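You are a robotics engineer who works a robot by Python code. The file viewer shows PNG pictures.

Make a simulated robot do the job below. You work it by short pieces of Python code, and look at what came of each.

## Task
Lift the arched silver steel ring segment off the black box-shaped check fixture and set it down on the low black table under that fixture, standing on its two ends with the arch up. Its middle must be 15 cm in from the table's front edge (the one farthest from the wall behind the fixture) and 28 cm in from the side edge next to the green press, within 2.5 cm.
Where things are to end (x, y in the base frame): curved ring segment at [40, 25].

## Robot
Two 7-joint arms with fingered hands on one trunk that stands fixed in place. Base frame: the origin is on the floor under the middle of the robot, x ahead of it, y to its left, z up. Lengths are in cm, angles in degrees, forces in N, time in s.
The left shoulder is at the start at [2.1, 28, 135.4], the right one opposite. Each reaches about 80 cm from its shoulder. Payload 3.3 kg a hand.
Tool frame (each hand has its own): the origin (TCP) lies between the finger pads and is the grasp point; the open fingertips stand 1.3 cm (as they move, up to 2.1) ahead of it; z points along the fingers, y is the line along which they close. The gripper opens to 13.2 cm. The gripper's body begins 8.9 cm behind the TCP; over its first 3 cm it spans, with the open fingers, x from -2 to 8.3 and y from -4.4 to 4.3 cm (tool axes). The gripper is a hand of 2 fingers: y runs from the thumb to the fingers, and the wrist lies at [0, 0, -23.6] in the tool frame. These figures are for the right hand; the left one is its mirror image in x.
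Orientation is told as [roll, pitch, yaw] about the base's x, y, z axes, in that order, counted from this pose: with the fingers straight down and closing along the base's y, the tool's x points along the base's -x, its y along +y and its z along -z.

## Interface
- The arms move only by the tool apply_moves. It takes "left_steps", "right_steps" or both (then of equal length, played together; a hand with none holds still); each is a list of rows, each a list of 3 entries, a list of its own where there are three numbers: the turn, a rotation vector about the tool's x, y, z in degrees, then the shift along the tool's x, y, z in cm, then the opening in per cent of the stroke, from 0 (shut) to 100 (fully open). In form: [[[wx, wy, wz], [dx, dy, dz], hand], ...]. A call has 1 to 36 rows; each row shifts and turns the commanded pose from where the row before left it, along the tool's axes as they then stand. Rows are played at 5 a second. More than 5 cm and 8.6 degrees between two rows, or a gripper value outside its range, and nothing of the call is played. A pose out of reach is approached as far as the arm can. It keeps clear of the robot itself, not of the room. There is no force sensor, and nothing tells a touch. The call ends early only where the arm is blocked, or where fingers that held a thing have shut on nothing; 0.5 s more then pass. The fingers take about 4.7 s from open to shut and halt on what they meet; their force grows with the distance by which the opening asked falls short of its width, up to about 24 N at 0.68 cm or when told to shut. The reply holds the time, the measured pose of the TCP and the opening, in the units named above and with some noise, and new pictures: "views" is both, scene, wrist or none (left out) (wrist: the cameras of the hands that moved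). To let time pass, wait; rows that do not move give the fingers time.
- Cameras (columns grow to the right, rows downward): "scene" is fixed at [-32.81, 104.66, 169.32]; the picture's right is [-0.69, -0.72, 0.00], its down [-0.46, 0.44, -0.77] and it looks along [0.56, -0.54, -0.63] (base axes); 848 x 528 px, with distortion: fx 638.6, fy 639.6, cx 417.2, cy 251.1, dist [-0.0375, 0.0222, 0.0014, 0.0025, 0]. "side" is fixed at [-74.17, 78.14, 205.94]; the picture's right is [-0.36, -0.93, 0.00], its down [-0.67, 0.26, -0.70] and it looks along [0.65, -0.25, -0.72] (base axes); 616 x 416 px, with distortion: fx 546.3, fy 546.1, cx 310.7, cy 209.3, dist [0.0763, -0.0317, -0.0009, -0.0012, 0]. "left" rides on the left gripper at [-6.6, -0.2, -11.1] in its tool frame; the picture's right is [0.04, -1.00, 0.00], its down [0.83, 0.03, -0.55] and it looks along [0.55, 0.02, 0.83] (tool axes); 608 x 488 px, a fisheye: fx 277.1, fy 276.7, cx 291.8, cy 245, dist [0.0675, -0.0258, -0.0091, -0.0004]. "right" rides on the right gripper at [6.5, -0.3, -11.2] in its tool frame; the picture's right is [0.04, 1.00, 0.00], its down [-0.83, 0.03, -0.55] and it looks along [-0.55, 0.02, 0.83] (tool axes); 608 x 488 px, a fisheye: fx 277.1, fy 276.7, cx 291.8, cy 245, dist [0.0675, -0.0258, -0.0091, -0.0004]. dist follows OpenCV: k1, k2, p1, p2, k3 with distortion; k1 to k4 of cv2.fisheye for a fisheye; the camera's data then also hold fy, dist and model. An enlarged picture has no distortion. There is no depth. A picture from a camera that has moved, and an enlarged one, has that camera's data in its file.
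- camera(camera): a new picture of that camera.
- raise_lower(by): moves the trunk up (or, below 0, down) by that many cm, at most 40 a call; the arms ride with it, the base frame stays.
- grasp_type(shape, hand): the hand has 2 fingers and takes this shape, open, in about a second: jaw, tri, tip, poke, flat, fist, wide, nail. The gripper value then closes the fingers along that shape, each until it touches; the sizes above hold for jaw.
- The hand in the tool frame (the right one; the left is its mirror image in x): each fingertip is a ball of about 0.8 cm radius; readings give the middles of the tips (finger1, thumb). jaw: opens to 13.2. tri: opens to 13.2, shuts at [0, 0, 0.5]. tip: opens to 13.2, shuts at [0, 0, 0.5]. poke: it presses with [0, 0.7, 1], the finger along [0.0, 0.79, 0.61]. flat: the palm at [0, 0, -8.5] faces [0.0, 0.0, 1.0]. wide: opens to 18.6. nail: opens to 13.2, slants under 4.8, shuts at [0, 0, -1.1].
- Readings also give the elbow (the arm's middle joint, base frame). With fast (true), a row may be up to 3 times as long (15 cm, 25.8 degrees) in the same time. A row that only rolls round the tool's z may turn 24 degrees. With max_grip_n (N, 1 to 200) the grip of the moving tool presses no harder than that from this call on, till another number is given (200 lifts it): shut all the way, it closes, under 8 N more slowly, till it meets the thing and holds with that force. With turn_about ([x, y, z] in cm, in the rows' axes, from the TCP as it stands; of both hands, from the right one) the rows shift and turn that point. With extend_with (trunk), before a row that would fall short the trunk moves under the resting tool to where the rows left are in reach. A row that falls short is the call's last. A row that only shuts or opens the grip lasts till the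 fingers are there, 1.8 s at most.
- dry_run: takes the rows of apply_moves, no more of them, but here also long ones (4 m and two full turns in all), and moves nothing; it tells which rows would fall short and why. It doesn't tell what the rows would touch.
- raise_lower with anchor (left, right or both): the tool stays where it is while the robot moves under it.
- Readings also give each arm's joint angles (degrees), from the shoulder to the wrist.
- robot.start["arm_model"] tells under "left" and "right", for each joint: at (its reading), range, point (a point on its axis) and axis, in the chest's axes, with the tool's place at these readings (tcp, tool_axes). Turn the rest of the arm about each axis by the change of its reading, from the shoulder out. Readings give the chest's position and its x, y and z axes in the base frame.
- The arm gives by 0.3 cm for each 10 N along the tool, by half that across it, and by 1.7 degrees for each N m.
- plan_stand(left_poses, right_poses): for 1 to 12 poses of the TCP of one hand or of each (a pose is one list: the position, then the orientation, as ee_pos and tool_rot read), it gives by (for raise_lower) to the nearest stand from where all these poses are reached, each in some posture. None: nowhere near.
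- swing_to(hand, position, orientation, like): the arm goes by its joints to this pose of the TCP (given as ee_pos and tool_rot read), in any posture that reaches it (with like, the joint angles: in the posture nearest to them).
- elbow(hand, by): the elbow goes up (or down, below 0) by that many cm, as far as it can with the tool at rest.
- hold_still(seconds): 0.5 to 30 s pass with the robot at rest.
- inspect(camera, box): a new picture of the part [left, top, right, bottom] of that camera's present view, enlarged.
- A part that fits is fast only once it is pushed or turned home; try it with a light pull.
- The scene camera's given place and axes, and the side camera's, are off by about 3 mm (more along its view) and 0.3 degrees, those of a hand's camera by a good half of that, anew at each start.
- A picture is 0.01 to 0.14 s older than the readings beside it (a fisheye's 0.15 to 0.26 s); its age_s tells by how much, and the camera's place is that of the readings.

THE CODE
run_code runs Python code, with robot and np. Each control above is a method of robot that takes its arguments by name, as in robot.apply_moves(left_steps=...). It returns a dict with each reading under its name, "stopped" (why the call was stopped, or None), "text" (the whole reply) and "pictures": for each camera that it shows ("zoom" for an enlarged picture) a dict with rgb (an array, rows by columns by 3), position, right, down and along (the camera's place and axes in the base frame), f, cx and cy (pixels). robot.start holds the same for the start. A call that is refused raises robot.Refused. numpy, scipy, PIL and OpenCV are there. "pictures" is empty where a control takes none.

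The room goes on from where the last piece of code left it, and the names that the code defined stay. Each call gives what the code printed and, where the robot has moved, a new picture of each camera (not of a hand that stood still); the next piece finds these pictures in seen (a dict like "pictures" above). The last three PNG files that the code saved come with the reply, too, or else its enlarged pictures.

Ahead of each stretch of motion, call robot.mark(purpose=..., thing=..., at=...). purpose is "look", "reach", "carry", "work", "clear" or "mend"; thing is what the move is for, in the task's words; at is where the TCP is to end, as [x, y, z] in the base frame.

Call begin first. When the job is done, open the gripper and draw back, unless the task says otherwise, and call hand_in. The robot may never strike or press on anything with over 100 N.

Request:
begin()

```text
The code runs in /workdir/runs/start0.
time: 0.0
left_ee_pos: [35.97, 38.3, 129.04]
left_tool_rot: [-0.1, 0.0, 0.1]
left_gripper_width: 13.19
left_shape: jaw
left_fingertips: [[0.06, 7.44, 0.46], [-0.01, -7.49, 0.53]]
left_joint angles: [-23.1, 146.4, 34.6, 95.6, -80.1, 49.1, -140.6]
left_elbow: [14.29, 42.6, 157.59]
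right_ee_pos: [34.5, 0.38, 120.29]
right_tool_rot: [-0.1, 0.2, 0.1]
right_gripper_width: 13.2
right_shape: jaw
right_fingertips: [[-0.08, 7.39, 0.54], [0.03, -7.4, 0.51]]
right_joint angles: [124.5, -12.1, -100.3, 76.7, -80.7, 36.5, 88.7]
right_elbow: [25.15, -19.22, 150.89]
trunk travel left (down, up): [-63.5, 12.6]
chest position: [0.47, 0.31, 135.37]
chest axes: [[1.0, 0.0004, -0.006], [-0.0004, 1.0, -0.0018], [0.006, 0.0018, 1.0]]
at 0 s; pictures: scene, right, left, side
```

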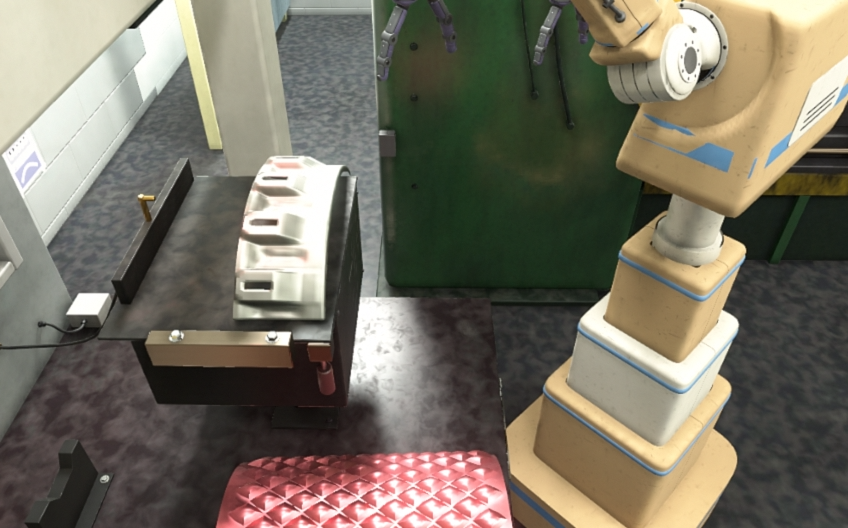

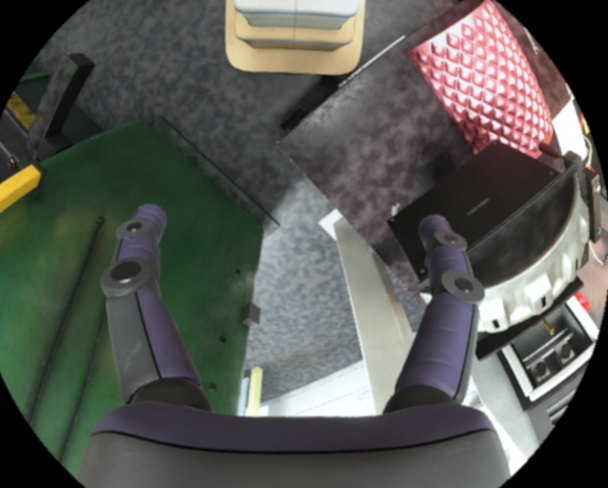

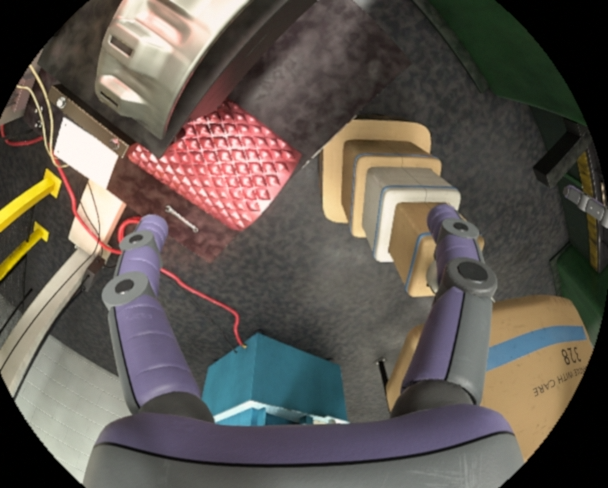

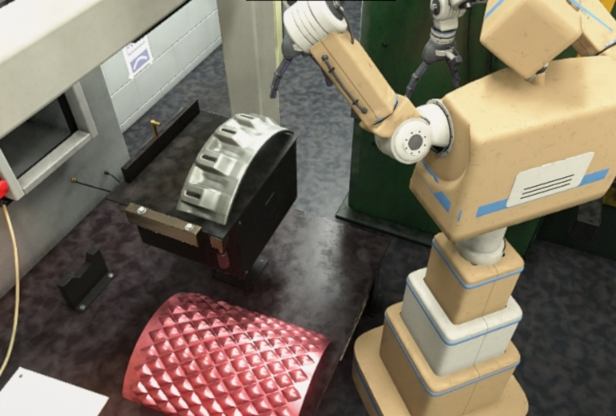

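```python
import cv2
from PIL import Image
S=robot.start
print(S.keys())
for k,p in S['pictures'].items():
    print(k,{a:(b if a!='rgb' else b.shape) for a,b in p.items()})
print(S['arm_model'])
z1=robot.inspect(camera='scene',box=[200,130,400,350])
z2=robot.inspect(camera='side',box=[150,90,320,250])
z3=robot.inspect(camera='left',box=[60,0,330,200])
print(z1['text'])
print({a:(b if a!='rgb' else b.shape) for a,b in z1['pictures']['zoom'].items()})
```

```text
dict_keys(['stopped', 'text', 'time', 'left_ee_pos', 'left_tool_rot', 'left_gripper_width', 'left_shape', 'left_fingertips', 'left_joint angles', 'left_elbow', 'right_ee_pos', 'right_tool_rot', 'right_gripper_width', 'right_shape', 'right_fingertips', 'right_joint angles', 'right_elbow', 'trunk travel left (down, up)', 'chest position', 'chest axes', 'pictures', 'arm_model'])
scene {'position': array([-32.81, 104.66, 169.32]), 'right': array([-0.6926, -0.7214,  0.    ]), 'down': array([-0.4578,  0.4395, -0.7728]), 'along': array([ 0.5575, -0.5352, -0.6346]), 'f': 638.6, 'cx': 417.2, 'cy': 251.1, 'fy': 639.6, 'dist': array([-0.0375,  0.0222,  0.0014,  0.0025,  0.    ]), 'model': 'radial', 'age_s': 0.111, 'rgb': (528, 848, 3)}
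right {'position': array([ 28.14,   0.15, 131.45]), 'right': array([-0.0409,  0.9991, -0.0027]), 'down': array([0.8323, 0.0356, 0.5533]), 'along': array([ 0.5529,  0.0204, -0.833 ]), 'f': 277.1, 'cx': 291.8, 'cy': 245.0, 'fy': 276.7, 'dist': array([ 0.0675, -0.0258, -0.0091, -0.0004]), 'model': 'fisheye', 'age_s': 0.193, 'rgb': (488, 608, 3)}
left {'position': array([ 42.44,  38.  , 140.11]), 'right': array([-3.910e-02, -9.992e-01,  1.000e-04]), 'down': array([-0.8325,  0.0326,  0.5531]), 'along': array([-0.5527,  0.0216, -0.8332]), 'f': 277.1, 'cx': 291.8, 'cy': 245.0, 'fy': 276.7, 'dist': array([ 0.0675, -0.0258, -0.0091, -0.0004]), 'model': 'fisheye', 'age_s': 0.175, 'rgb': (488, 608, 3)}
side {'position': array([-74.17,  78.14, 205.94]), 'right': array([-0.3588, -0.9334,  0.    ]), 'down': array([-0.668 ,  0.2568, -0.6984]), 'along': array([ 0.6519, -0.2506, -0.7157]), 'f': 546.3, 'cx': 310.7, 'cy': 209.3, 'fy': 546.1, 'dist': array([ 0.0763, -0.0317, -0.0009, -0.0012,  0.    ]), 'model': 'radial', 'age_s': 0.115, 'rgb': (416, 616, 3)}
{'left': {'at': [-23.1, 146.36, 34.6, 95.63, -80.1, 49.13, -140.57], 'range': [[-66.0, 170.0], [-23.0, 147.0], [-147.0, 147.0], [2.0, 144.0], [-84.0, 84.0], [-115.0, 115.0], [-172.0, 172.0]], 'point': [[1.55, 21.17, 0.13], [1.55, 27.78, 0.15], [4.38, 32.6, 6.85], [13.48, 42.53, 22.42], [31.37, 33.56, 22.46], [34.8, 37.71, 17.86], [34.85, 37.73, 12.36]], 'axis': [[0.0, -1.0, -0.0018], [0.9211, 0.0007, -0.3893], [-0.3241, -0.5525, -0.7679], [0.3455, 0.6865, -0.6398], [-0.409, -0.5035, -0.7611], [-0.7726, 0.6348, -0.0047], [-0.0084, -0.0028, 1.0]], 'slides': [False, False, False, False, False, False, False], 'tcp': [35.0, 37.78, -5.77], 'tool_axes': [[-1.0, -0.0004, -0.0084], [-0.0004, 1.0, 0.0028], [0.0084, 0.0028, -1.0]]}, 'right': {'at':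 [124.46, -12.06, -100.26, 76.72, -80.67, 36.5, 88.73], 'range': [[-66.0, 170.0], [-23.0, 147.0], [-147.0, 147.0], [2.0, 144.0], [-84.0, 84.0], [-115.0, 115.0], [-172.0, 172.0]], 'point': [[1.55, -21.66, 0.06], [1.55, -28.27, 0.04], [8.58, -26.45, 4.9], [24.79, -19.49, 15.5], [29.4, -0.04, 14.69], [33.66, -0.12, 9.04], [33.71, -0.1, 3.54]], 'axis': [[0.0, -1.0, -0.0018], [0.5685, 0.0015, -0.8227], [0.8045, 0.2079, 0.5563], [-0.59, 0.1728, 0.7887], [0.7986, -0.0188, 0.6016], [0.0215, 0.9998, 0.0027], [0.0084, 0.0025, -1.0]], 'slides': [False, False, False, False, False, False, False], 'tcp': [33.86, -0.06, -14.59], 'tool_axes': [[-1.0, -0.0006, -0.0084], [-0.0006, 1.0, 0.0025], [0.0084, 0.0025, -1.0]]}}
2.38 times; it has an f, cx and cy of its own
{'position': array([-32.81, 104.66, 169.32]), 'right': array([-0.6926, -0.7214,  0.    ]), 'down': array([-0.4578,  0.4395, -0.7728]), 'along': array([ 0.5575, -0.5352, -0.6346]), 'f': 1521.1, 'cx': 705.4, 'cy': 290.3, 'age_s': 0.111, 'rgb': (527, 848, 3)}
at 0 s; pictures: 002_zoom.png, 003_zoom.png, 004_zoom.png
```

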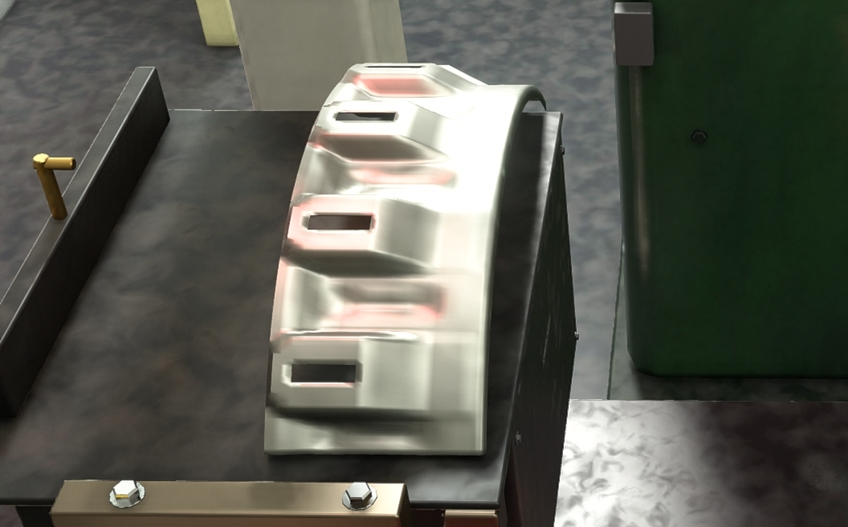

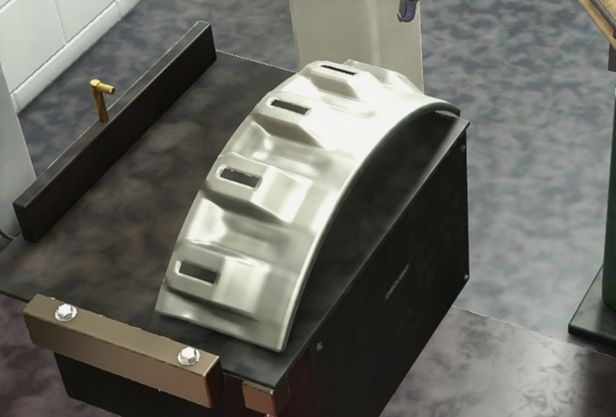

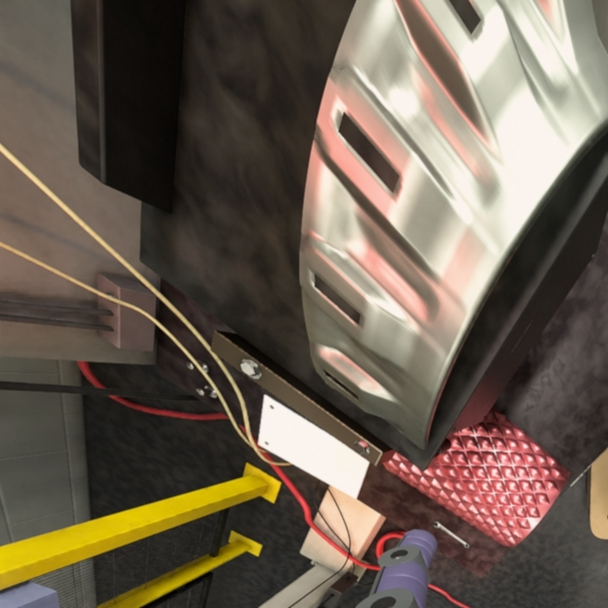

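```python
def ray(p,u,v):
    f=p['f'];fy=p.get('fy',f)
    K=np.array([[f,0,p['cx']],[0,fy,p['cy']],[0,0,1.]])
    pt=np.array([[[u,v]]],float)
    if p.get('model')=='fisheye':
        x,y=cv2.fisheye.undistortPoints(pt,K,np.array(p['dist'],float))[0,0]
    elif p.get('model')=='radial':
        x,y=cv2.undistortPoints(pt,K,np.array(p['dist'],float))[0,0]
    else:
        x=(u-p['cx'])/f;y=(v-p['cy'])/fy
    d=x*np.array(p['right'])+y*np.array(p['down'])+np.array(p['along'])
    return np.array(p['position'],float),d/np.linalg.norm(d)
def proj(p,P):
    P=np.atleast_2d(np.array(P,float))-np.array(p['position'])
    c=np.stack([P@p['right'],P@p['down'],P@p['along']],1)
    f=p['f'];fy=p.get('fy',f)
    K=np.array([[f,0,p['cx']],[0,fy,p['cy']],[0,0,1.]])
    if p.get('model')=='fisheye':
        r=np.hypot(c[:,0],c[:,1]);th=np.arctan2(r,c[:,2]);k=p['dist']
        td=th*(1+k[0]*th**2+k[1]*th**4+k[2]*th**6+k[3]*th**8)
        return np.stack([f*td*c[:,0]/r+p['cx'],fy*td*c[:,1]/r+p['cy']],1)
    d=np.array(p['dist'],float) if p.get('model')=='radial' else np.zeros(5)
    return cv2.projectPoints(c,np.zeros(3),np.zeros(3),K,d)[0][:,0]
def tri(*obs):
    A=np.zeros((3,3));b=np.zeros(3);rs=[]
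    for p,u,v in obs:
        o,d=ray(p,u,v);M=np.eye(3)-np.outer(d,d);A+=M;b+=M@o;rs.append((o,M))
    X=np.linalg.solve(A,b)
    return X.round(2),[round(float(np.linalg.norm(M@(X-o))),2) for o,M in rs]
def onz(p,u,v,z):
    o,d=ray(p,u,v);return (o+d*(z-o[2])/d[2]).round(2)
Z1=z1['pictures']['zoom'];Z2=z2['pictures']['zoom'];Z3=z3['pictures']['zoom']
P0=S['pictures']
print('near right corner',tri((Z1,484,454),(Z2,283,351),(Z3,424,455)))
print('near left corner',tri((Z1,265,452),(Z2,156,311)))
print('fixture near right',tri((Z1,499,504),(Z2,274,389)))
print('fixture far right',tri((Z1,562,113),(Z2,469,121)))
print('bolt1',tri((Z1,126,490),(Z2,65,311),(Z3,250,369)))
print('bolt2',tri((Z1,359,492),(Z2,189,354),(Z3,363,447)))
print('brass',tri((Z1,41,158),(Z2,95,82)))
z4=robot.inspect(camera='right',box=[400,120,608,380]);Z4=z4['pictures']['zoom']
z5=robot.inspect(camera='scene',box=[320,260,560,480]);Z5=z5['pictures']['zoom']
z6=robot.inspect(camera='side',box=[200,190,440,400]);Z6=z6['pictures']['zoom']
```

```text
near right corner (array([33.42, 62.75, 91.03]), [0.23, 0.04, 0.2])
near left corner (array([43.72, 74.48, 91.87]), [0.09, 0.09])
fixture near right (array([29.26, 64.9 , 90.4 ]), [0.23, 0.23])
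fixture far right (array([65.05, 29.56, 90.35]), [0.12, 0.12])
bolt1 (array([46.46, 83.68, 92.56]), [0.16, 0.25, 0.16])
bolt2 (array([35.31, 72.17, 92.38]), [0.18, 0.3, 0.27])
brass (array([ 74.19,  73.96, 101.9 ]), [0.04, 0.04])
at 0 s; pictures: 005_zoom.png, 006_zoom.png, 007_zoom.png
```

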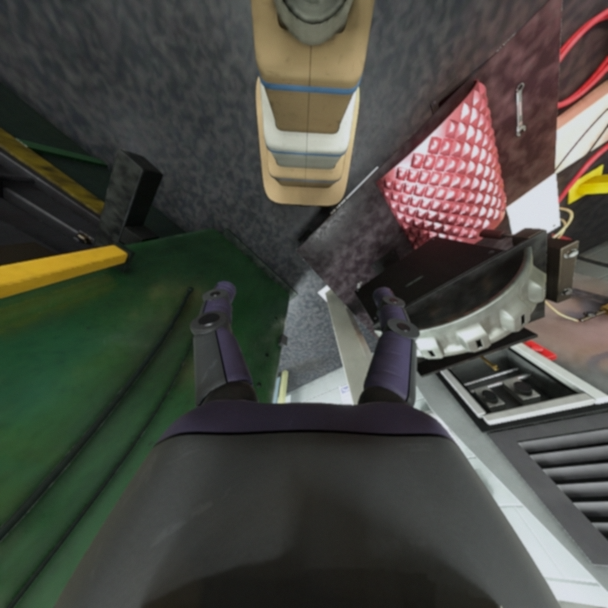

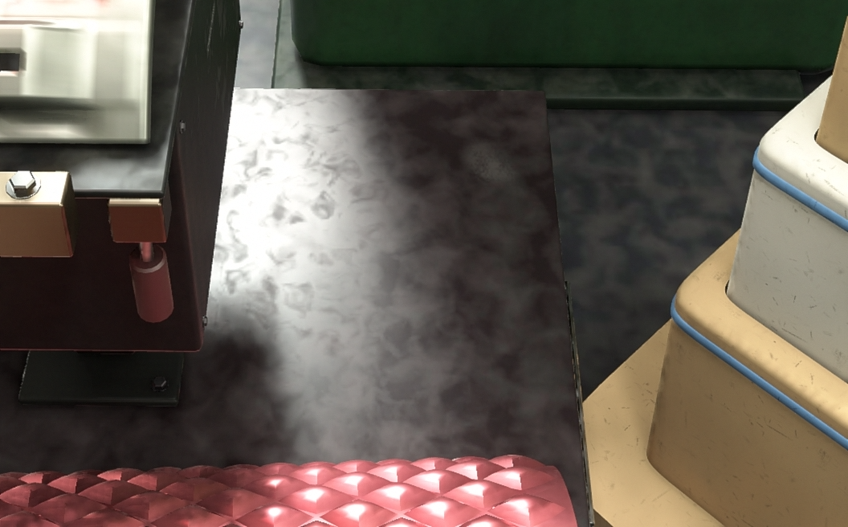

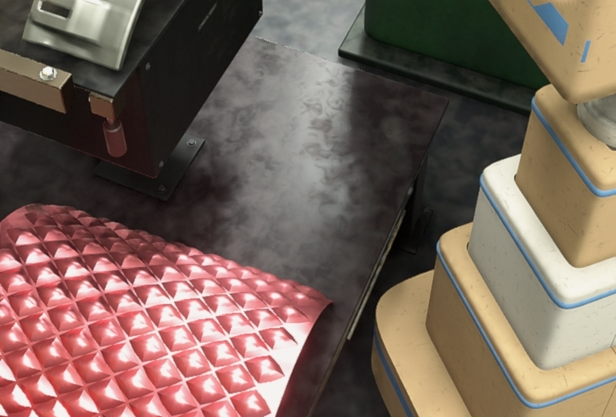

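```python
print('table corner',tri((Z5,544,91),(Z6,449,99),(P0['right'],278,144)))
print('table corner',tri((Z5,544,91),(Z6,449,99)))
print('foot bolt',tri((Z5,160,383),(Z6,162,188)))
print('foot corner',tri((Z5,179,404),(Z6,168,200)))
print('box bottom corner',tri((Z5,200,350),(Z6,158,177)))
def up(p,box,s,g=1.0):
    im=p['rgb'][box[1]:box[3],box[0]:box[2]].astype(float)/255
    im=(im**g*255).astype(np.uint8)
    return Image.fromarray(im).resize(((box[2]-box[0])*s,(box[3]-box[1])*s),Image.BICUBIC)
up(P0['right'],[260,0,608,380],3,0.6).save('a.png')
up(P0['left'],[80,0,440,260],3,0.6).save('b.png')
up(P0['side'],[100,90,440,416],3,0.6).save('c.png')
```

```text
table corner (array([49.1 , -3.59, 41.11]), [0.46, 0.33, 0.24])
table corner (array([49.24, -3.57, 41.07]), [0.38, 0.38])
foot bolt (array([47.14, 56.63, 42.79]), [0.14, 0.14])
foot corner (array([44.76, 56.29, 41.69]), [0.01, 0.01])
box bottom corner (array([35.81, 59.05, 61.22]), [0.12, 0.12])
at 0 s; pictures: a.png, b.png, c.png
```

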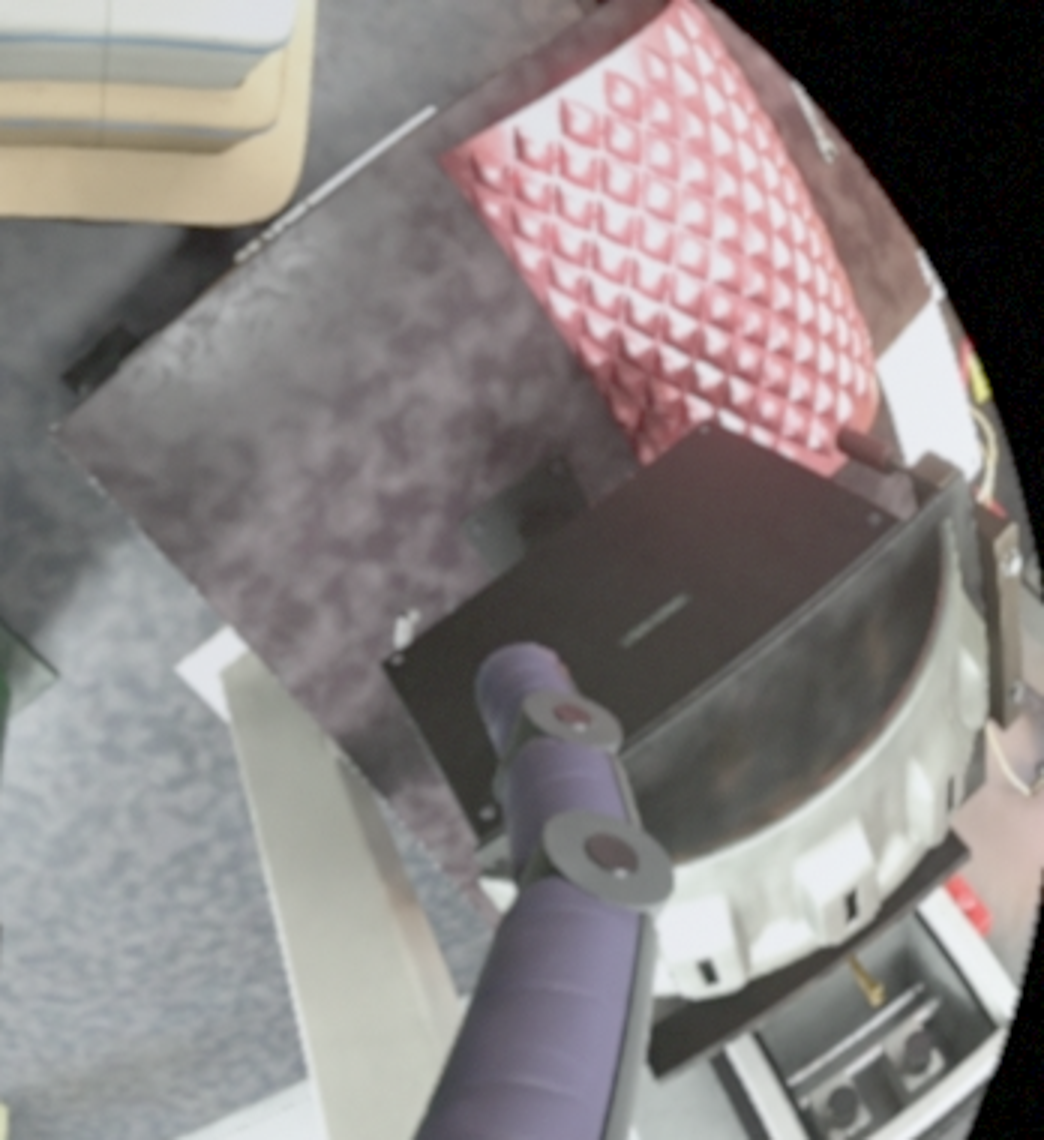

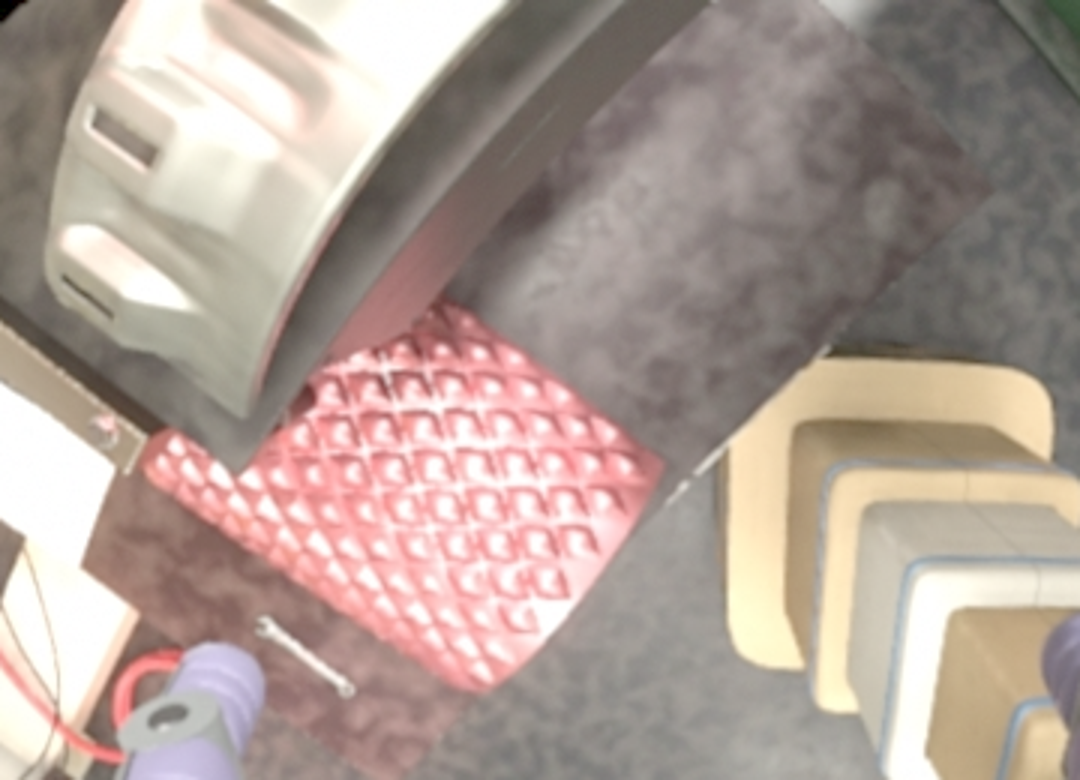

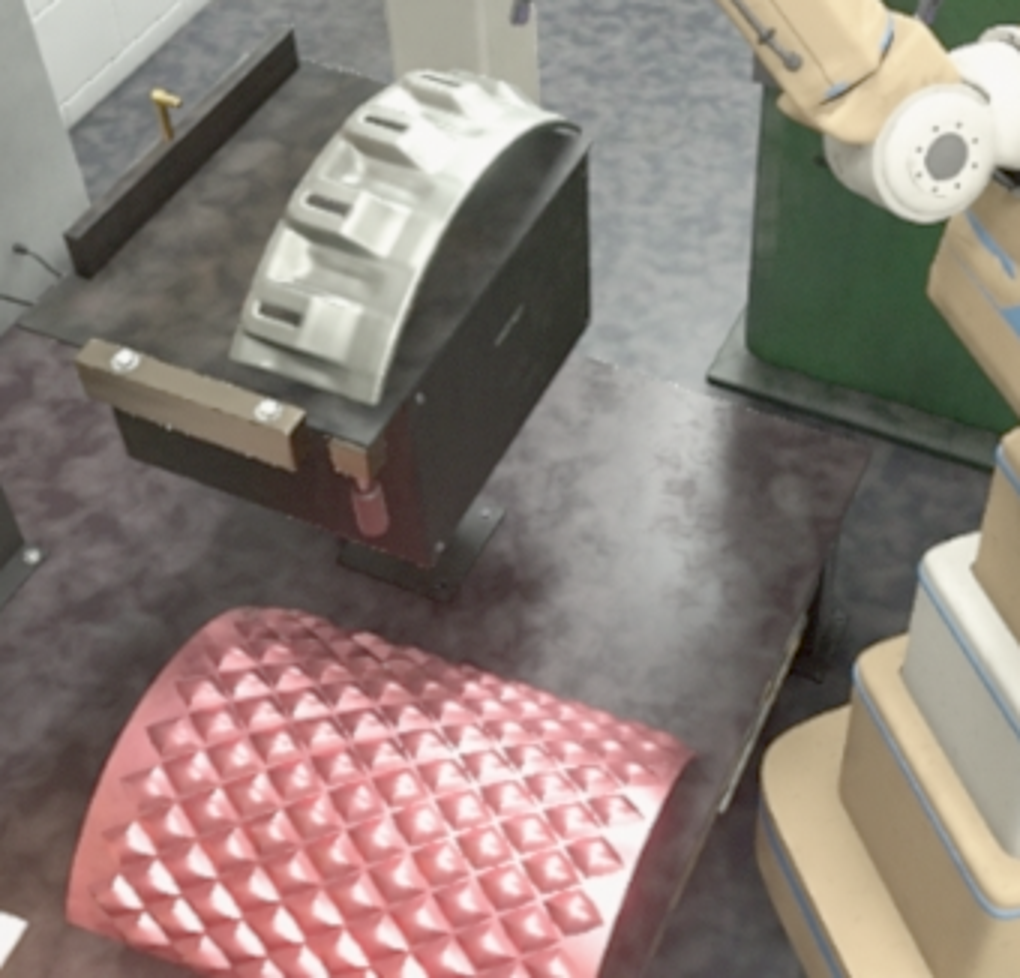

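```python
def ortho(p,z,x0,x1,y0,y1,s=8,g=0.6):
    xs=np.arange(x1,x0,-1/s);ys=np.arange(y1,y0,-1/s)
    X,Y=np.meshgrid(xs,ys,indexing='ij')
    uv=proj(p,np.stack([X.ravel(),Y.ravel(),np.full(X.size,z)],1)).astype(np.float32)
    im=cv2.remap(p['rgb'],uv[:,0].reshape(X.shape),uv[:,1].reshape(X.shape),cv2.INTER_CUBIC)
    im=((im/255.)**g*255).astype(np.uint8).copy()
    for x in range(int(np.ceil(x0/10))*10,x1+1,10):
        r=int((x1-x)*s);cv2.putText(im,str(x),(0,r),0,0.4,(255,255,0))
        for y in range(int(np.ceil(y0/10))*10,y1+1,10):
            c=int((y1-y)*s);cv2.drawMarker(im,(c,r),(255,255,0),cv2.MARKER_CROSS,6);cv2.putText(im,str(y),(c,10),0,0.4,(255,255,0))
    return im
ims=[ortho(P0[k],41.1,-5,85,-15,80,6) for k in ['scene','side','left','right']]
Image.fromarray(np.vstack([np.hstack(ims[:2]),np.hstack(ims[2:])])).save('a.png')
print('corner',tri((Z5,544,91),(Z6,449,99),(P0['right'],260+52/3,430/3),(P0['left'],80+993/3,190/3)))
print('pink corner',tri((Z6,331,301),(P0['right'],260+440/3,155/3),(P0['left'],80+664/3,463/3)))
for n,p,pts in [('scene side edge',Z5,[(236,88),(400,89.5),(544,91)]),('scene front',Z5,[(553,180),(564,283),(589,520)]),('side side',Z6,[(256,39),(350,68),(449,99)]),('side front',Z6,[(416,182),(312,416)])]:
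    print(n,[onz(p,u,v,41.1) for u,v in pts])
```

```text
corner (array([49.35, -3.69, 40.62]), [0.57, 0.21, 0.61, 0.57])
pink corner (array([15.38, 35.59, 39.68]), [0.45, 0.54, 0.16])
scene side edge [array([76.01, 22.85, 41.1 ]), array([61.98,  8.62, 41.1 ]), array([49.66, -3.83, 41.1 ])]
scene front [array([39.25,  6.54, 41.1 ]), array([28.64, 17.01, 41.1 ]), array([ 8.88, 36.57, 41.1 ])]
side side [array([78.38, 27.02, 41.1 ]), array([63.62, 11.81, 41.1 ]), array([48.75, -3.34, 41.1 ])]
side front [array([32.52, 11.75, 41.1 ]), array([-2.93, 46.92, 41.1 ])]
at 0 s; pictures: a.png
```

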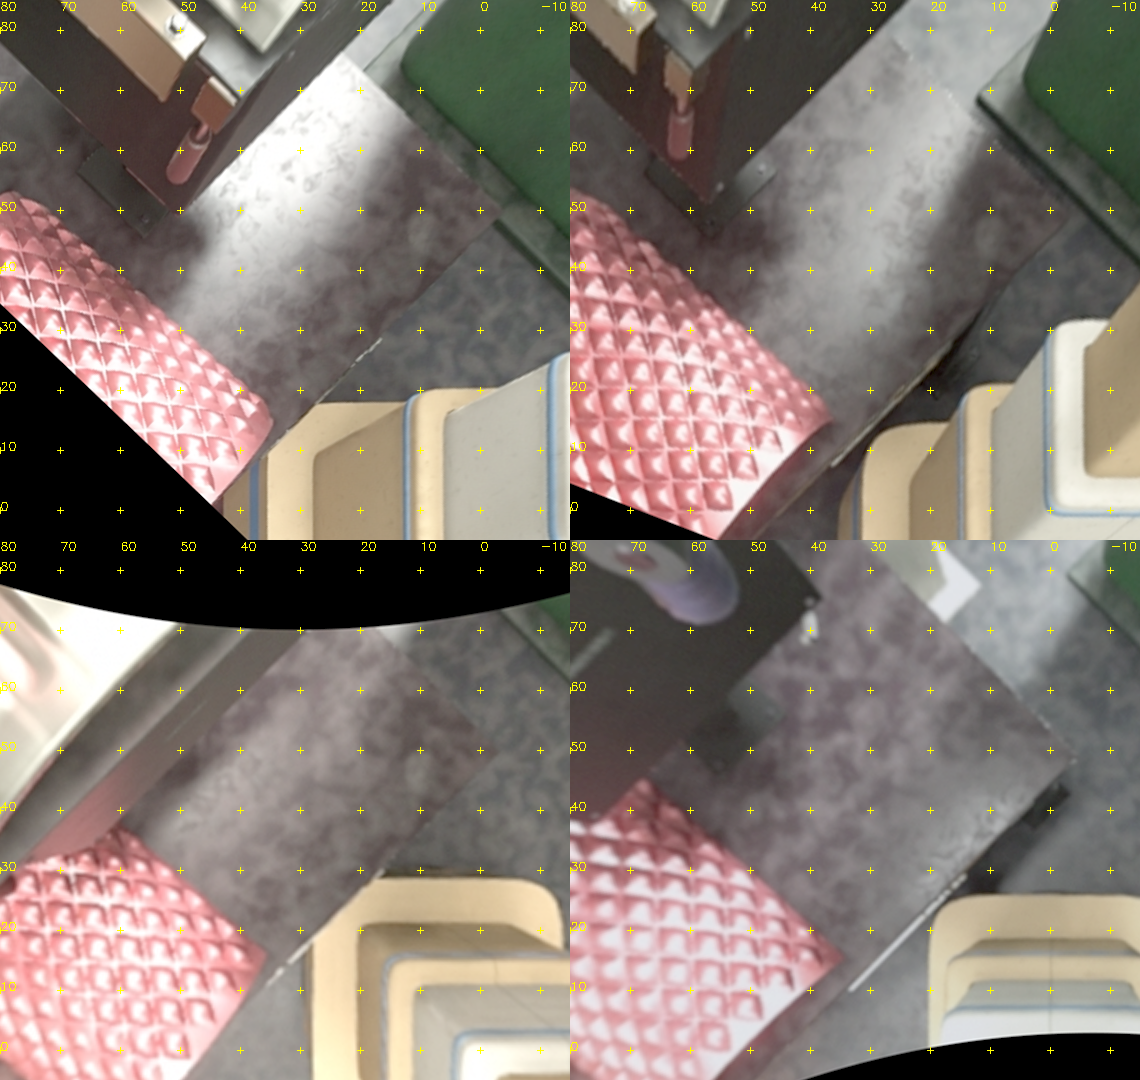

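```python
Z7=robot.inspect(camera='scene',box=[240,145,370,235])['pictures']['zoom']
Z8=robot.inspect(camera='side',box=[205,105,305,175])['pictures']['zoom']
Z9=robot.inspect(camera='right',box=[475,215,595,345])['pictures']['zoom']
```

```text
at 0 s; pictures: 008_zoom.png, 009_zoom.png, 010_zoom.png
```

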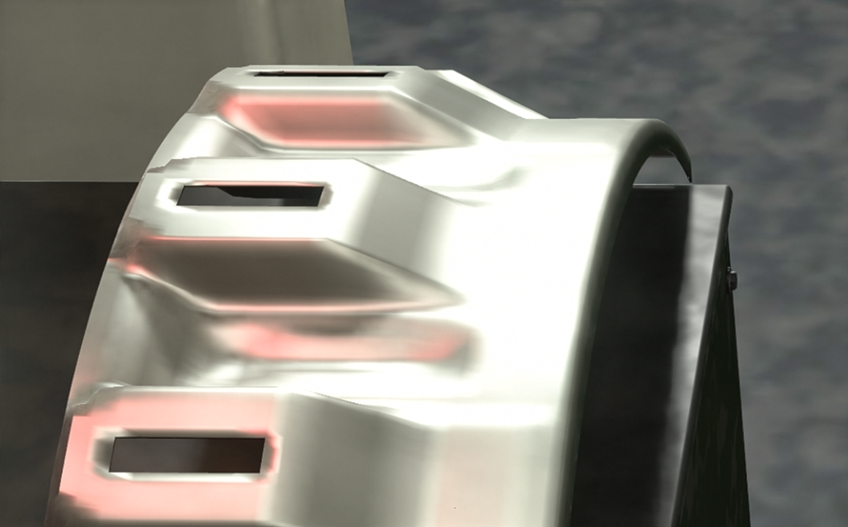

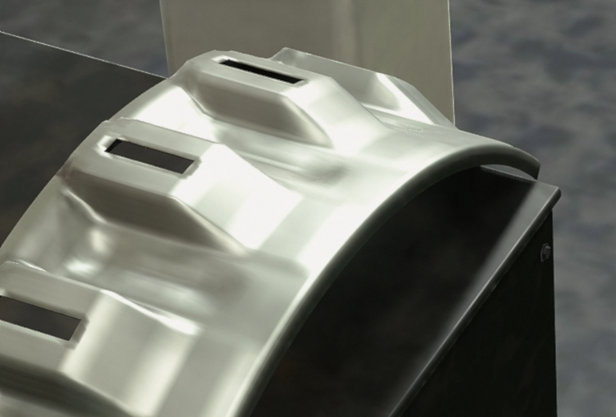

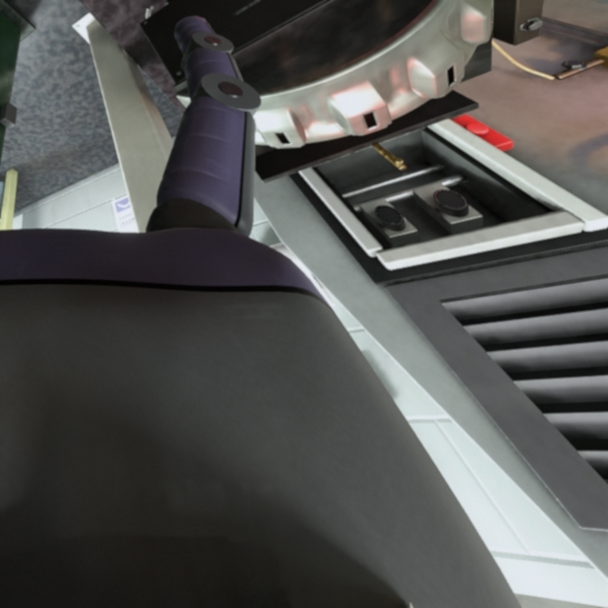

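```python
Z10=robot.inspect(camera='scene',box=[220,240,350,330])['pictures']['zoom']
Z11=robot.inspect(camera='side',box=[165,165,265,235])['pictures']['zoom']
Z12=robot.inspect(camera='scene',box=[350,0,490,90])['pictures']['zoom']
```

```text
at 0 s; pictures: 011_zoom.png, 012_zoom.png, 013_zoom.png
```

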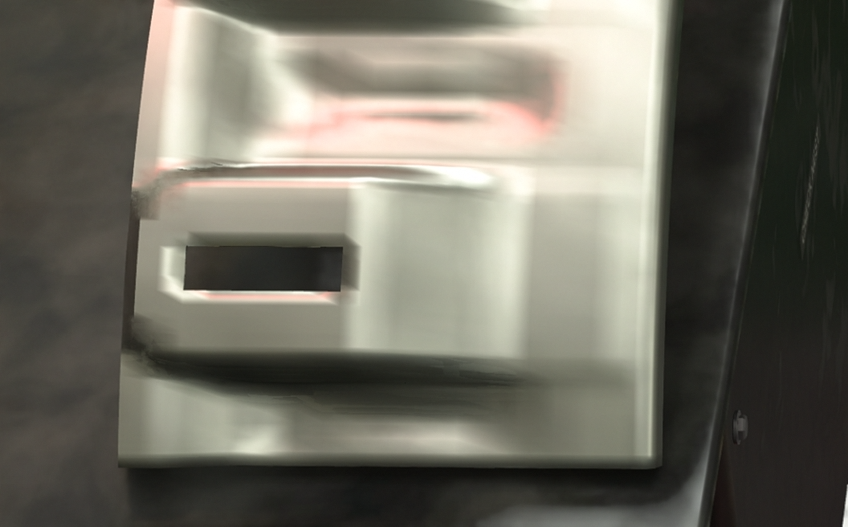

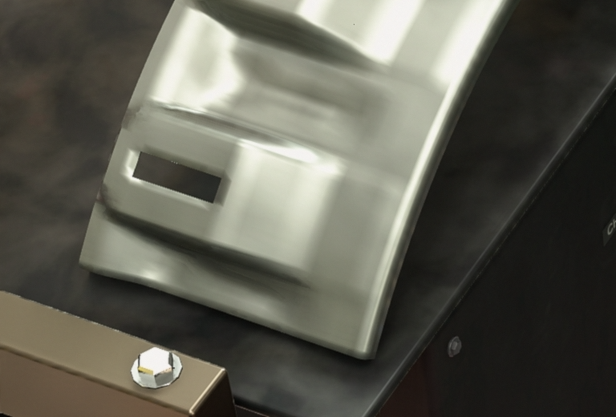

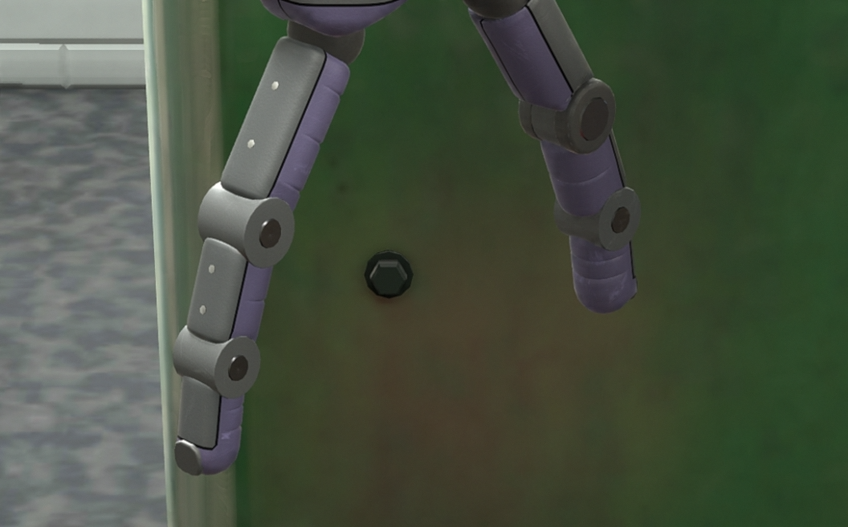

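```python
U=np.array([-1,1,0])/2**.5;V=np.array([1,1,0])/2**.5
def uvz(P):
    P=np.array(P);return np.array([P@U,P@V,P[2]]).round(2)
def T(n,*o):
    X,e=tri(*o);print(n,X,uvz(X),e);return X
T('end near',(Z10,658,466),(Z11,372,359),(Z3,424,456))
T('end far',(Z10,119,466),(Z11,80,266))
T('s1 a',(Z10,186,246),(Z11,140,151))
T('s1 b',(Z10,342,247),(Z11,222,177))
T('s1 c',(Z10,341,291),(Z11,214,203))
T('s1 d',(Z10,184,289),(Z11,132,176))
T('s2 b',(Z7,265,437),(Z8,82,320),(Z3,361,310))
T('s2 c',(Z7,262,472),(Z8,69,341),(Z3,359,325))
T('s2 a',(Z7,114,437),(Z3,316,271))
T('s3 a',(Z7,183,186),(Z8,118,138),(Z3,345,112))
T('s3 b',(Z7,324,186),(Z8,196,160),(Z3,399,175))
T('s3 c',(Z7,319,206),(Z8,183,174),(Z3,394,194))
T('s3 d',(Z7,177,206),(Z8,106,151),(Z3,338,131))
T('s4 a',(Z7,258,72),(Z8,228,59))
T('s4 b',(Z7,390,72),(Z8,305,79))
T('s4 c',(Z7,385,76),(Z8,294,85),(Z3,472,36))
T('other end near',(Z7,691,180),(Z8,538,178))
T('fix corner',(Z7,730,185),(Z8,559,187))
T('fix corner2',(Z1,499,504),(Z2,274,389),(Z3,421,469))
# near edge (lower outline) in side & left cam on the plane v=const
def onv(p,u,v,vv):
    o,d=ray(p,u,v);return o+d*(vv-o@V)/(d@V)
for pt in [(538,165),(500,150),(470,152),(440,166),(400,194),(360,235),(320,286),(280,354),(250,416)]:
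    print(uvz(onv(Z8,*pt,68)))
for pt in [(516,0),(470,85),(430,180),(400,270),(375,355)]:
    print(uvz(onv(Z11,*pt,68)))
```

```text
end near [33.27 62.77 91.09] [20.86 67.91 91.09] [0.28, 0.1, 0.19]
end far [43.69 74.56 91.8 ] [21.83 83.62 91.8 ] [0.05, 0.05]
s1 a [45.02 70.47 96.97] [18.   81.66 96.97] [0.04, 0.04]
s1 b [42.03 67.16 96.8 ] [17.77 77.21 96.8 ] [0.05, 0.05]
s1 c [41.25 67.84 96.02] [18.8  77.14 96.02] [0.06, 0.06]
s1 d [44.29 71.14 96.2 ] [18.99 81.62 96.2 ] [0.05, 0.05]
s2 b [ 50.27  59.49 101.45] [  6.52  77.61 101.45] [0.18, 0.22, 0.14]
s2 c [ 49.13  60.42 101.25] [  7.98  77.46 101.25] [0.16, 0.23, 0.16]
s2 a [ 53.38  62.66 101.54] [  6.56  82.05 101.54] [0.15, 0.15]
s3 a [ 61.48  54.59 103.15] [ -4.87  82.07 103.15] [0.2, 0.12, 0.27]
s3 b [ 58.2   51.36 103.26] [ -4.84  77.47 103.26] [0.16, 0.12, 0.2]
s3 c [ 57.23  52.23 103.3 ] [ -3.54  77.4  103.3 ] [0.18, 0.19, 0.26]
s3 d [ 60.53  55.48 103.26] [ -3.57  82.03 103.26] [0.15, 0.11, 0.19]
s4 a [ 69.22  46.88 100.97] [-15.8   82.1  100.97] [0.1, 0.1]
s4 b [ 65.99  43.52 100.97] [-15.89  77.44 100.97] [0.1, 0.1]
s4 c [ 65.27  44.12 101.23] [-14.96  77.35 101.23] [0.24, 0.2, 0.29]
other end near [66.5  30.31 90.31] [-25.59  68.46  90.31] [0.17, 0.17]
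fix corner [65.07 29.54 90.44] [-25.12  66.9   90.44] [0.13, 0.13]
fix corner2 [30.3  64.65 89.32] [24.29 67.14 89.32] [0.38, 0.33, 0.29]
[-24.81  68.    91.72]
[-20.15  68.    96.05]
[-16.61  68.    98.4 ]
[-13.15  68.    99.91]
[ -8.66  68.   101.28]
[ -4.28  68.   101.83]
[3.0000e-02 6.8000e+01 1.0178e+02]
[  4.36  68.   100.77]
[ 7.65 68.   99.4 ]
[  4.51  68.   100.67]
[ 9.43 68.   99.15]
[13.84 68.   96.67]
[17.34 68.   93.75]
[20.37 68.   90.74]
at 0 s; pictures: none, as the robot has not moved
```

```python
Z13=robot.inspect(camera='right',box=[395,255,465,325])['pictures']['zoom']
Z14=robot.inspect(camera='right',box=[460,240,560,340])['pictures']['zoom']
Z15=robot.inspect(camera='left',box=[150,0,330,110])['pictures']['zoom']
for i,z in enumerate([Z13,Z14,Z15]):
    print({a:(b if a!='rgb' else b.shape) for a,b in z.items()})
    up(z,[0,0,z['rgb'].shape[1],z['rgb'].shape[0]],1,0.6).save(f'{"abc"[i]}.png')
```

```text
{'position': array([ 28.14,   0.15, 131.45]), 'right': array([-0.0409,  0.9991, -0.0027]), 'down': array([0.8323, 0.0356, 0.5533]), 'along': array([ 0.5529,  0.0204, -0.833 ]), 'f': 1813.2, 'cx': -702.1, 'cy': -33.5, 'age_s': 0.193, 'rgb': (608, 608, 3)}
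{'position': array([ 28.14,   0.15, 131.45]), 'right': array([-0.0409,  0.9991, -0.0027]), 'down': array([0.8323, 0.0356, 0.5533]), 'along': array([ 0.5529,  0.0204, -0.833 ]), 'f': 785.3, 'cx': -531.8, 'cy': 111.7, 'age_s': 0.193, 'rgb': (608, 608, 3)}
{'position': array([ 42.44,  38.  , 140.11]), 'right': array([-3.910e-02, -9.992e-01,  1.000e-04]), 'down': array([-0.8325,  0.0326,  0.5531]), 'along': array([-0.5527,  0.0216, -0.8332]), 'f': 643.4, 'cx': 490.9, 'cy': 897.7, 'age_s': 0.175, 'rgb': (608, 608, 3)}
at 0 s; pictures: a.png, b.png, c.png
```

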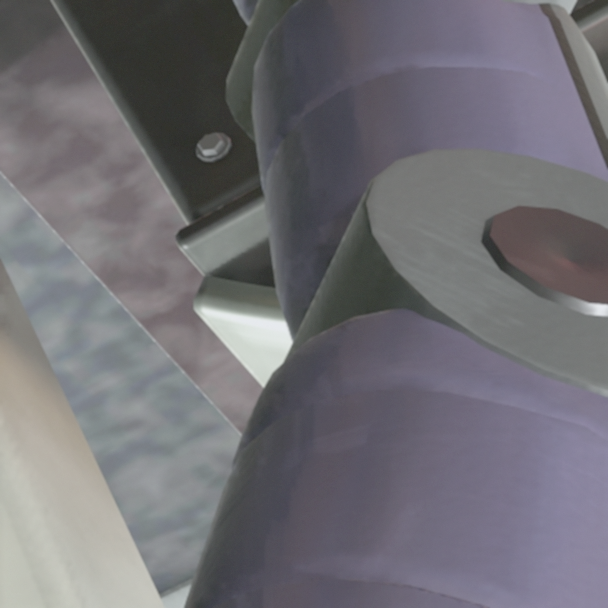

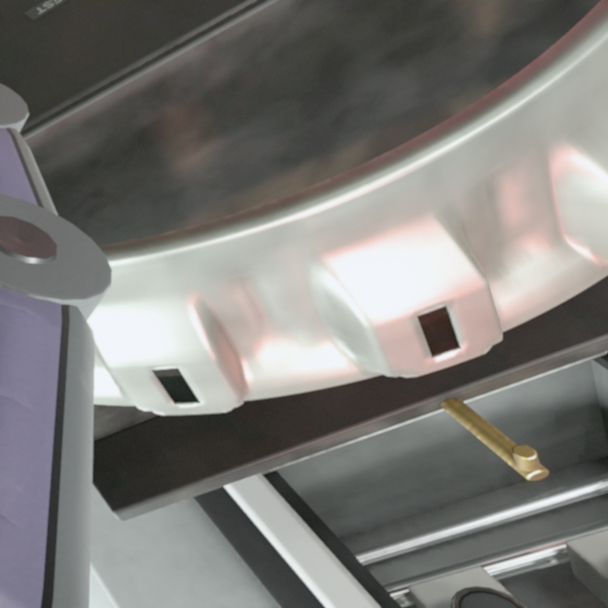

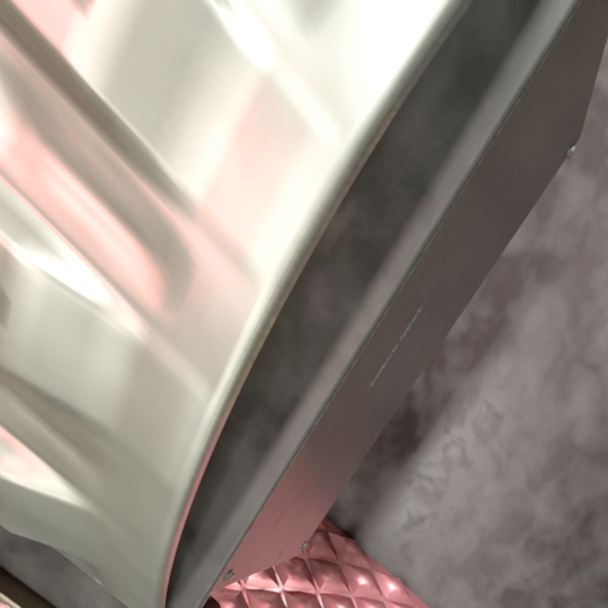

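```python
from scipy.optimize import least_squares
from scipy.spatial.transform import Rotation as Rot
for p,n in [(Z1,'scene'),(Z2,'side'),(Z3,'left'),(Z4,'right'),(Z5,'scene'),(Z6,'side'),(Z7,'scene'),(Z8,'side'),(Z9,'right'),(Z10,'scene'),(Z11,'side'),(Z12,'scene'),(Z13,'right'),(Z14,'right'),(Z15,'left')]+[(P0[k],k) for k in P0]: p['cam']=n
OBS={
'end near':[(Z10,658,466),(Z11,372,359),(Z3,424,456)],
'end far':[(Z10,119,466),(Z11,80,266)],
's1a':[(Z10,186,246),(Z11,140,151)],'s1b':[(Z10,342,247),(Z11,222,177)],'s1c':[(Z10,341,291),(Z11,214,203)],'s1d':[(Z10,184,289),(Z11,132,176)],
's2b':[(Z7,265,437),(Z8,82,320),(Z3,361,310)],'s2c':[(Z7,262,472),(Z8,69,341),(Z3,359,325)],'s2a':[(Z7,114,437),(Z3,316,271)],
's3a':[(Z7,183,186),(Z8,118,138),(Z3,345,112),(Z14,432,357)],
's3b':[(Z7,324,186),(Z8,196,160),(Z3,399,175),(Z14,417,316)],
's3c':[(Z7,319,206),(Z8,183,174),(Z3,394,194),(Z14,446,305)],
's3d':[(Z7,177,206),(Z8,106,151),(Z3,338,131),(Z14,460,347)],
's4a':[(Z7,258,72),(Z8,228,59),(Z14,174,403)],'s4b':[(Z7,390,72),(Z8,305,79),(Z14,153,370)],
'fixfar':[(Z7,730,185),(Z8,559,187),(Z13,181,247)],
'bolt1':[(Z1,126,486),(Z2,65,309),(Z3,250,368)],
'bolt2':[(Z1,359,488),(Z11,155,360),(Z3,363,446)],
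'brass':[(Z1,41,157),(Z2,95,81),(Z14,536,474)],
'sidebolt':[(Z7,734,280),(Z8,547,252),(Z13,211,145)],
'tablecorner':[(Z5,544,91),(Z6,449,99),(P0['right'],277,143),(P0['left'],410.7,63)],
'pink':[(Z6,331,301),(P0['right'],406.3,51.3),(P0['left'],301,154)],
'footbolt':[(Z5,160,383),(Z6,162,188)],'footcorner':[(Z5,179,404),(Z6,168,200)],
}
def corr(p,c):
    q=dict(p);R=Rot.from_rotvec(np.radians(c[:3])).as_matrix()
    B=np.stack([p['right'],p['down'],p['along']],1)
    B2=B@R
    q['right'],q['down'],q['along']=B2.T;q['position']=p['position']+B@c[3:]
    return q
cams=['scene','side','left','right']
def BA(OBS):
    names=list(OBS);X0=np.array([tri(*OBS[n])[0] for n in names])
    def res(x):
        C=x[:24].reshape(4,6);X=x[24:].reshape(-1,3);r=[]
        for i,n in enumerate(names):
            for p,u,v in OBS[n]:
                q=corr(p,C[cams.index(p['cam'])]);r+=list((proj(q,X[i])[0]-[u,v])/(1.0 if 'model' in p else 1.8))
        sg=np.array([[.2,.2,.2,.25,.25,.4]]*2+[[.2,.2,.2,.17,.17,.2]]*2)
        return np.r_[r,(C/sg).ravel()]
    s=least_squares(res,np.r_[np.zeros(24),X0.ravel()],loss='soft_l1')
    C=s.x[:24].reshape(4,6);X=s.x[24:].reshape(-1,3)
    print(C.round(2),s.cost)
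    for n,x in zip(names,X):print(n,x.round(2),uvz(x))
    return C,dict(zip(names,X))
CC,XX=BA(OBS)
def cp(p):return corr(p,CC[cams.index(p['cam'])])
Z16=robot.inspect(camera='right',box=[250,110,320,180])['pictures']['zoom'];Z16['cam']='right'
Z17=robot.inspect(camera='left',box=[375,30,445,100])['pictures']['zoom'];Z17['cam']='left'
Z18=robot.inspect(camera='right',box=[375,20,445,90])['pictures']['zoom'];Z18['cam']='right'
Z19=robot.inspect(camera='left',box=[270,120,340,190])['pictures']['zoom'];Z19['cam']='left'
Z20=robot.inspect(camera='scene',box=[420,270,560,400])['pictures']['zoom'];Z20['cam']='scene'
Z21=robot.inspect(camera='side',box=[290,300,400,380])['pictures']['zoom'];Z21['cam']='side'
g=lambda z:((z['rgb']/255.)**0.6*255).astype(np.uint8)
Image.fromarray(np.vstack([np.hstack([g(Z16),g(Z17)]),np.hstack([g(Z18),g(Z19)])])).save('a.png')
Image.fromarray(g(Z20)).save('b.png');Image.fromarray(g(Z21)).save('c.png')
```

```text
[[-0.2   0.04  0.09  0.02  0.13 -0.07]
 [-0.08  0.07 -0.15  0.04 -0.02  0.14]
 [-0.06  0.07  0.04 -0.01  0.09 -0.09]
 [-0.17 -0.03  0.11 -0.01  0.02  0.12]] 14.661577446201562
end near [33.86 62.66 89.97] [20.37 68.25 89.97]
end far [44.39 74.37 90.53] [21.19 83.97 90.53]
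s1a [45.61 70.26 95.86] [17.43 81.93 95.86]
s1b [42.57 66.93 95.72] [17.23 77.42 95.72]
s1c [41.8  67.62 94.91] [18.25 77.37 94.91]
s1d [44.9  70.94 95.06] [18.41 81.91 95.06]
s2b [ 50.15  59.5  101.1 ] [  6.61  77.53 101.1 ]
s2c [ 48.98  60.45 100.91] [  8.11  77.37 100.91]
s2a [ 53.33  62.81 101.12] [  6.71  82.13 101.12]
s3a [ 61.47  54.63 102.74] [ -4.84  82.09 102.74]
s3b [ 58.23  51.36 102.79] [ -4.86  77.49 102.79]
s3c [ 57.29  52.22 102.83] [ -3.58  77.43 102.83]
s3d [ 60.57  55.48 102.79] [ -3.6   82.06 102.79]
s4a [ 69.65  46.61 100.1 ] [-16.29  82.21 100.1 ]
s4b [ 66.24  43.32 100.23] [-16.21  77.47 100.23]
fixfar [65.71 29.01 89.28] [-25.95  66.98  89.28]
bolt1 [46.43 83.6  92.42] [26.28 91.95 92.42]
bolt2 [35.17 72.27 92.32] [26.23 75.97 92.32]
brass [ 74.98  73.74 100.88] [ -0.87 105.16 100.88]
sidebolt [63.87 30.55 86.43] [-23.56  66.77  86.43]
tablecorner [49.51 -4.04 39.77] [-37.87  32.15  39.77]
pink [15.4  35.47 39.39] [14.19 35.97 39.39]
footbolt [48.   56.2  40.63] [ 5.8  73.68 40.63]
footcorner [45.52 55.88 39.41] [ 7.33 71.71 39.41]
at 0 s; pictures: a.png, b.png, c.png
```

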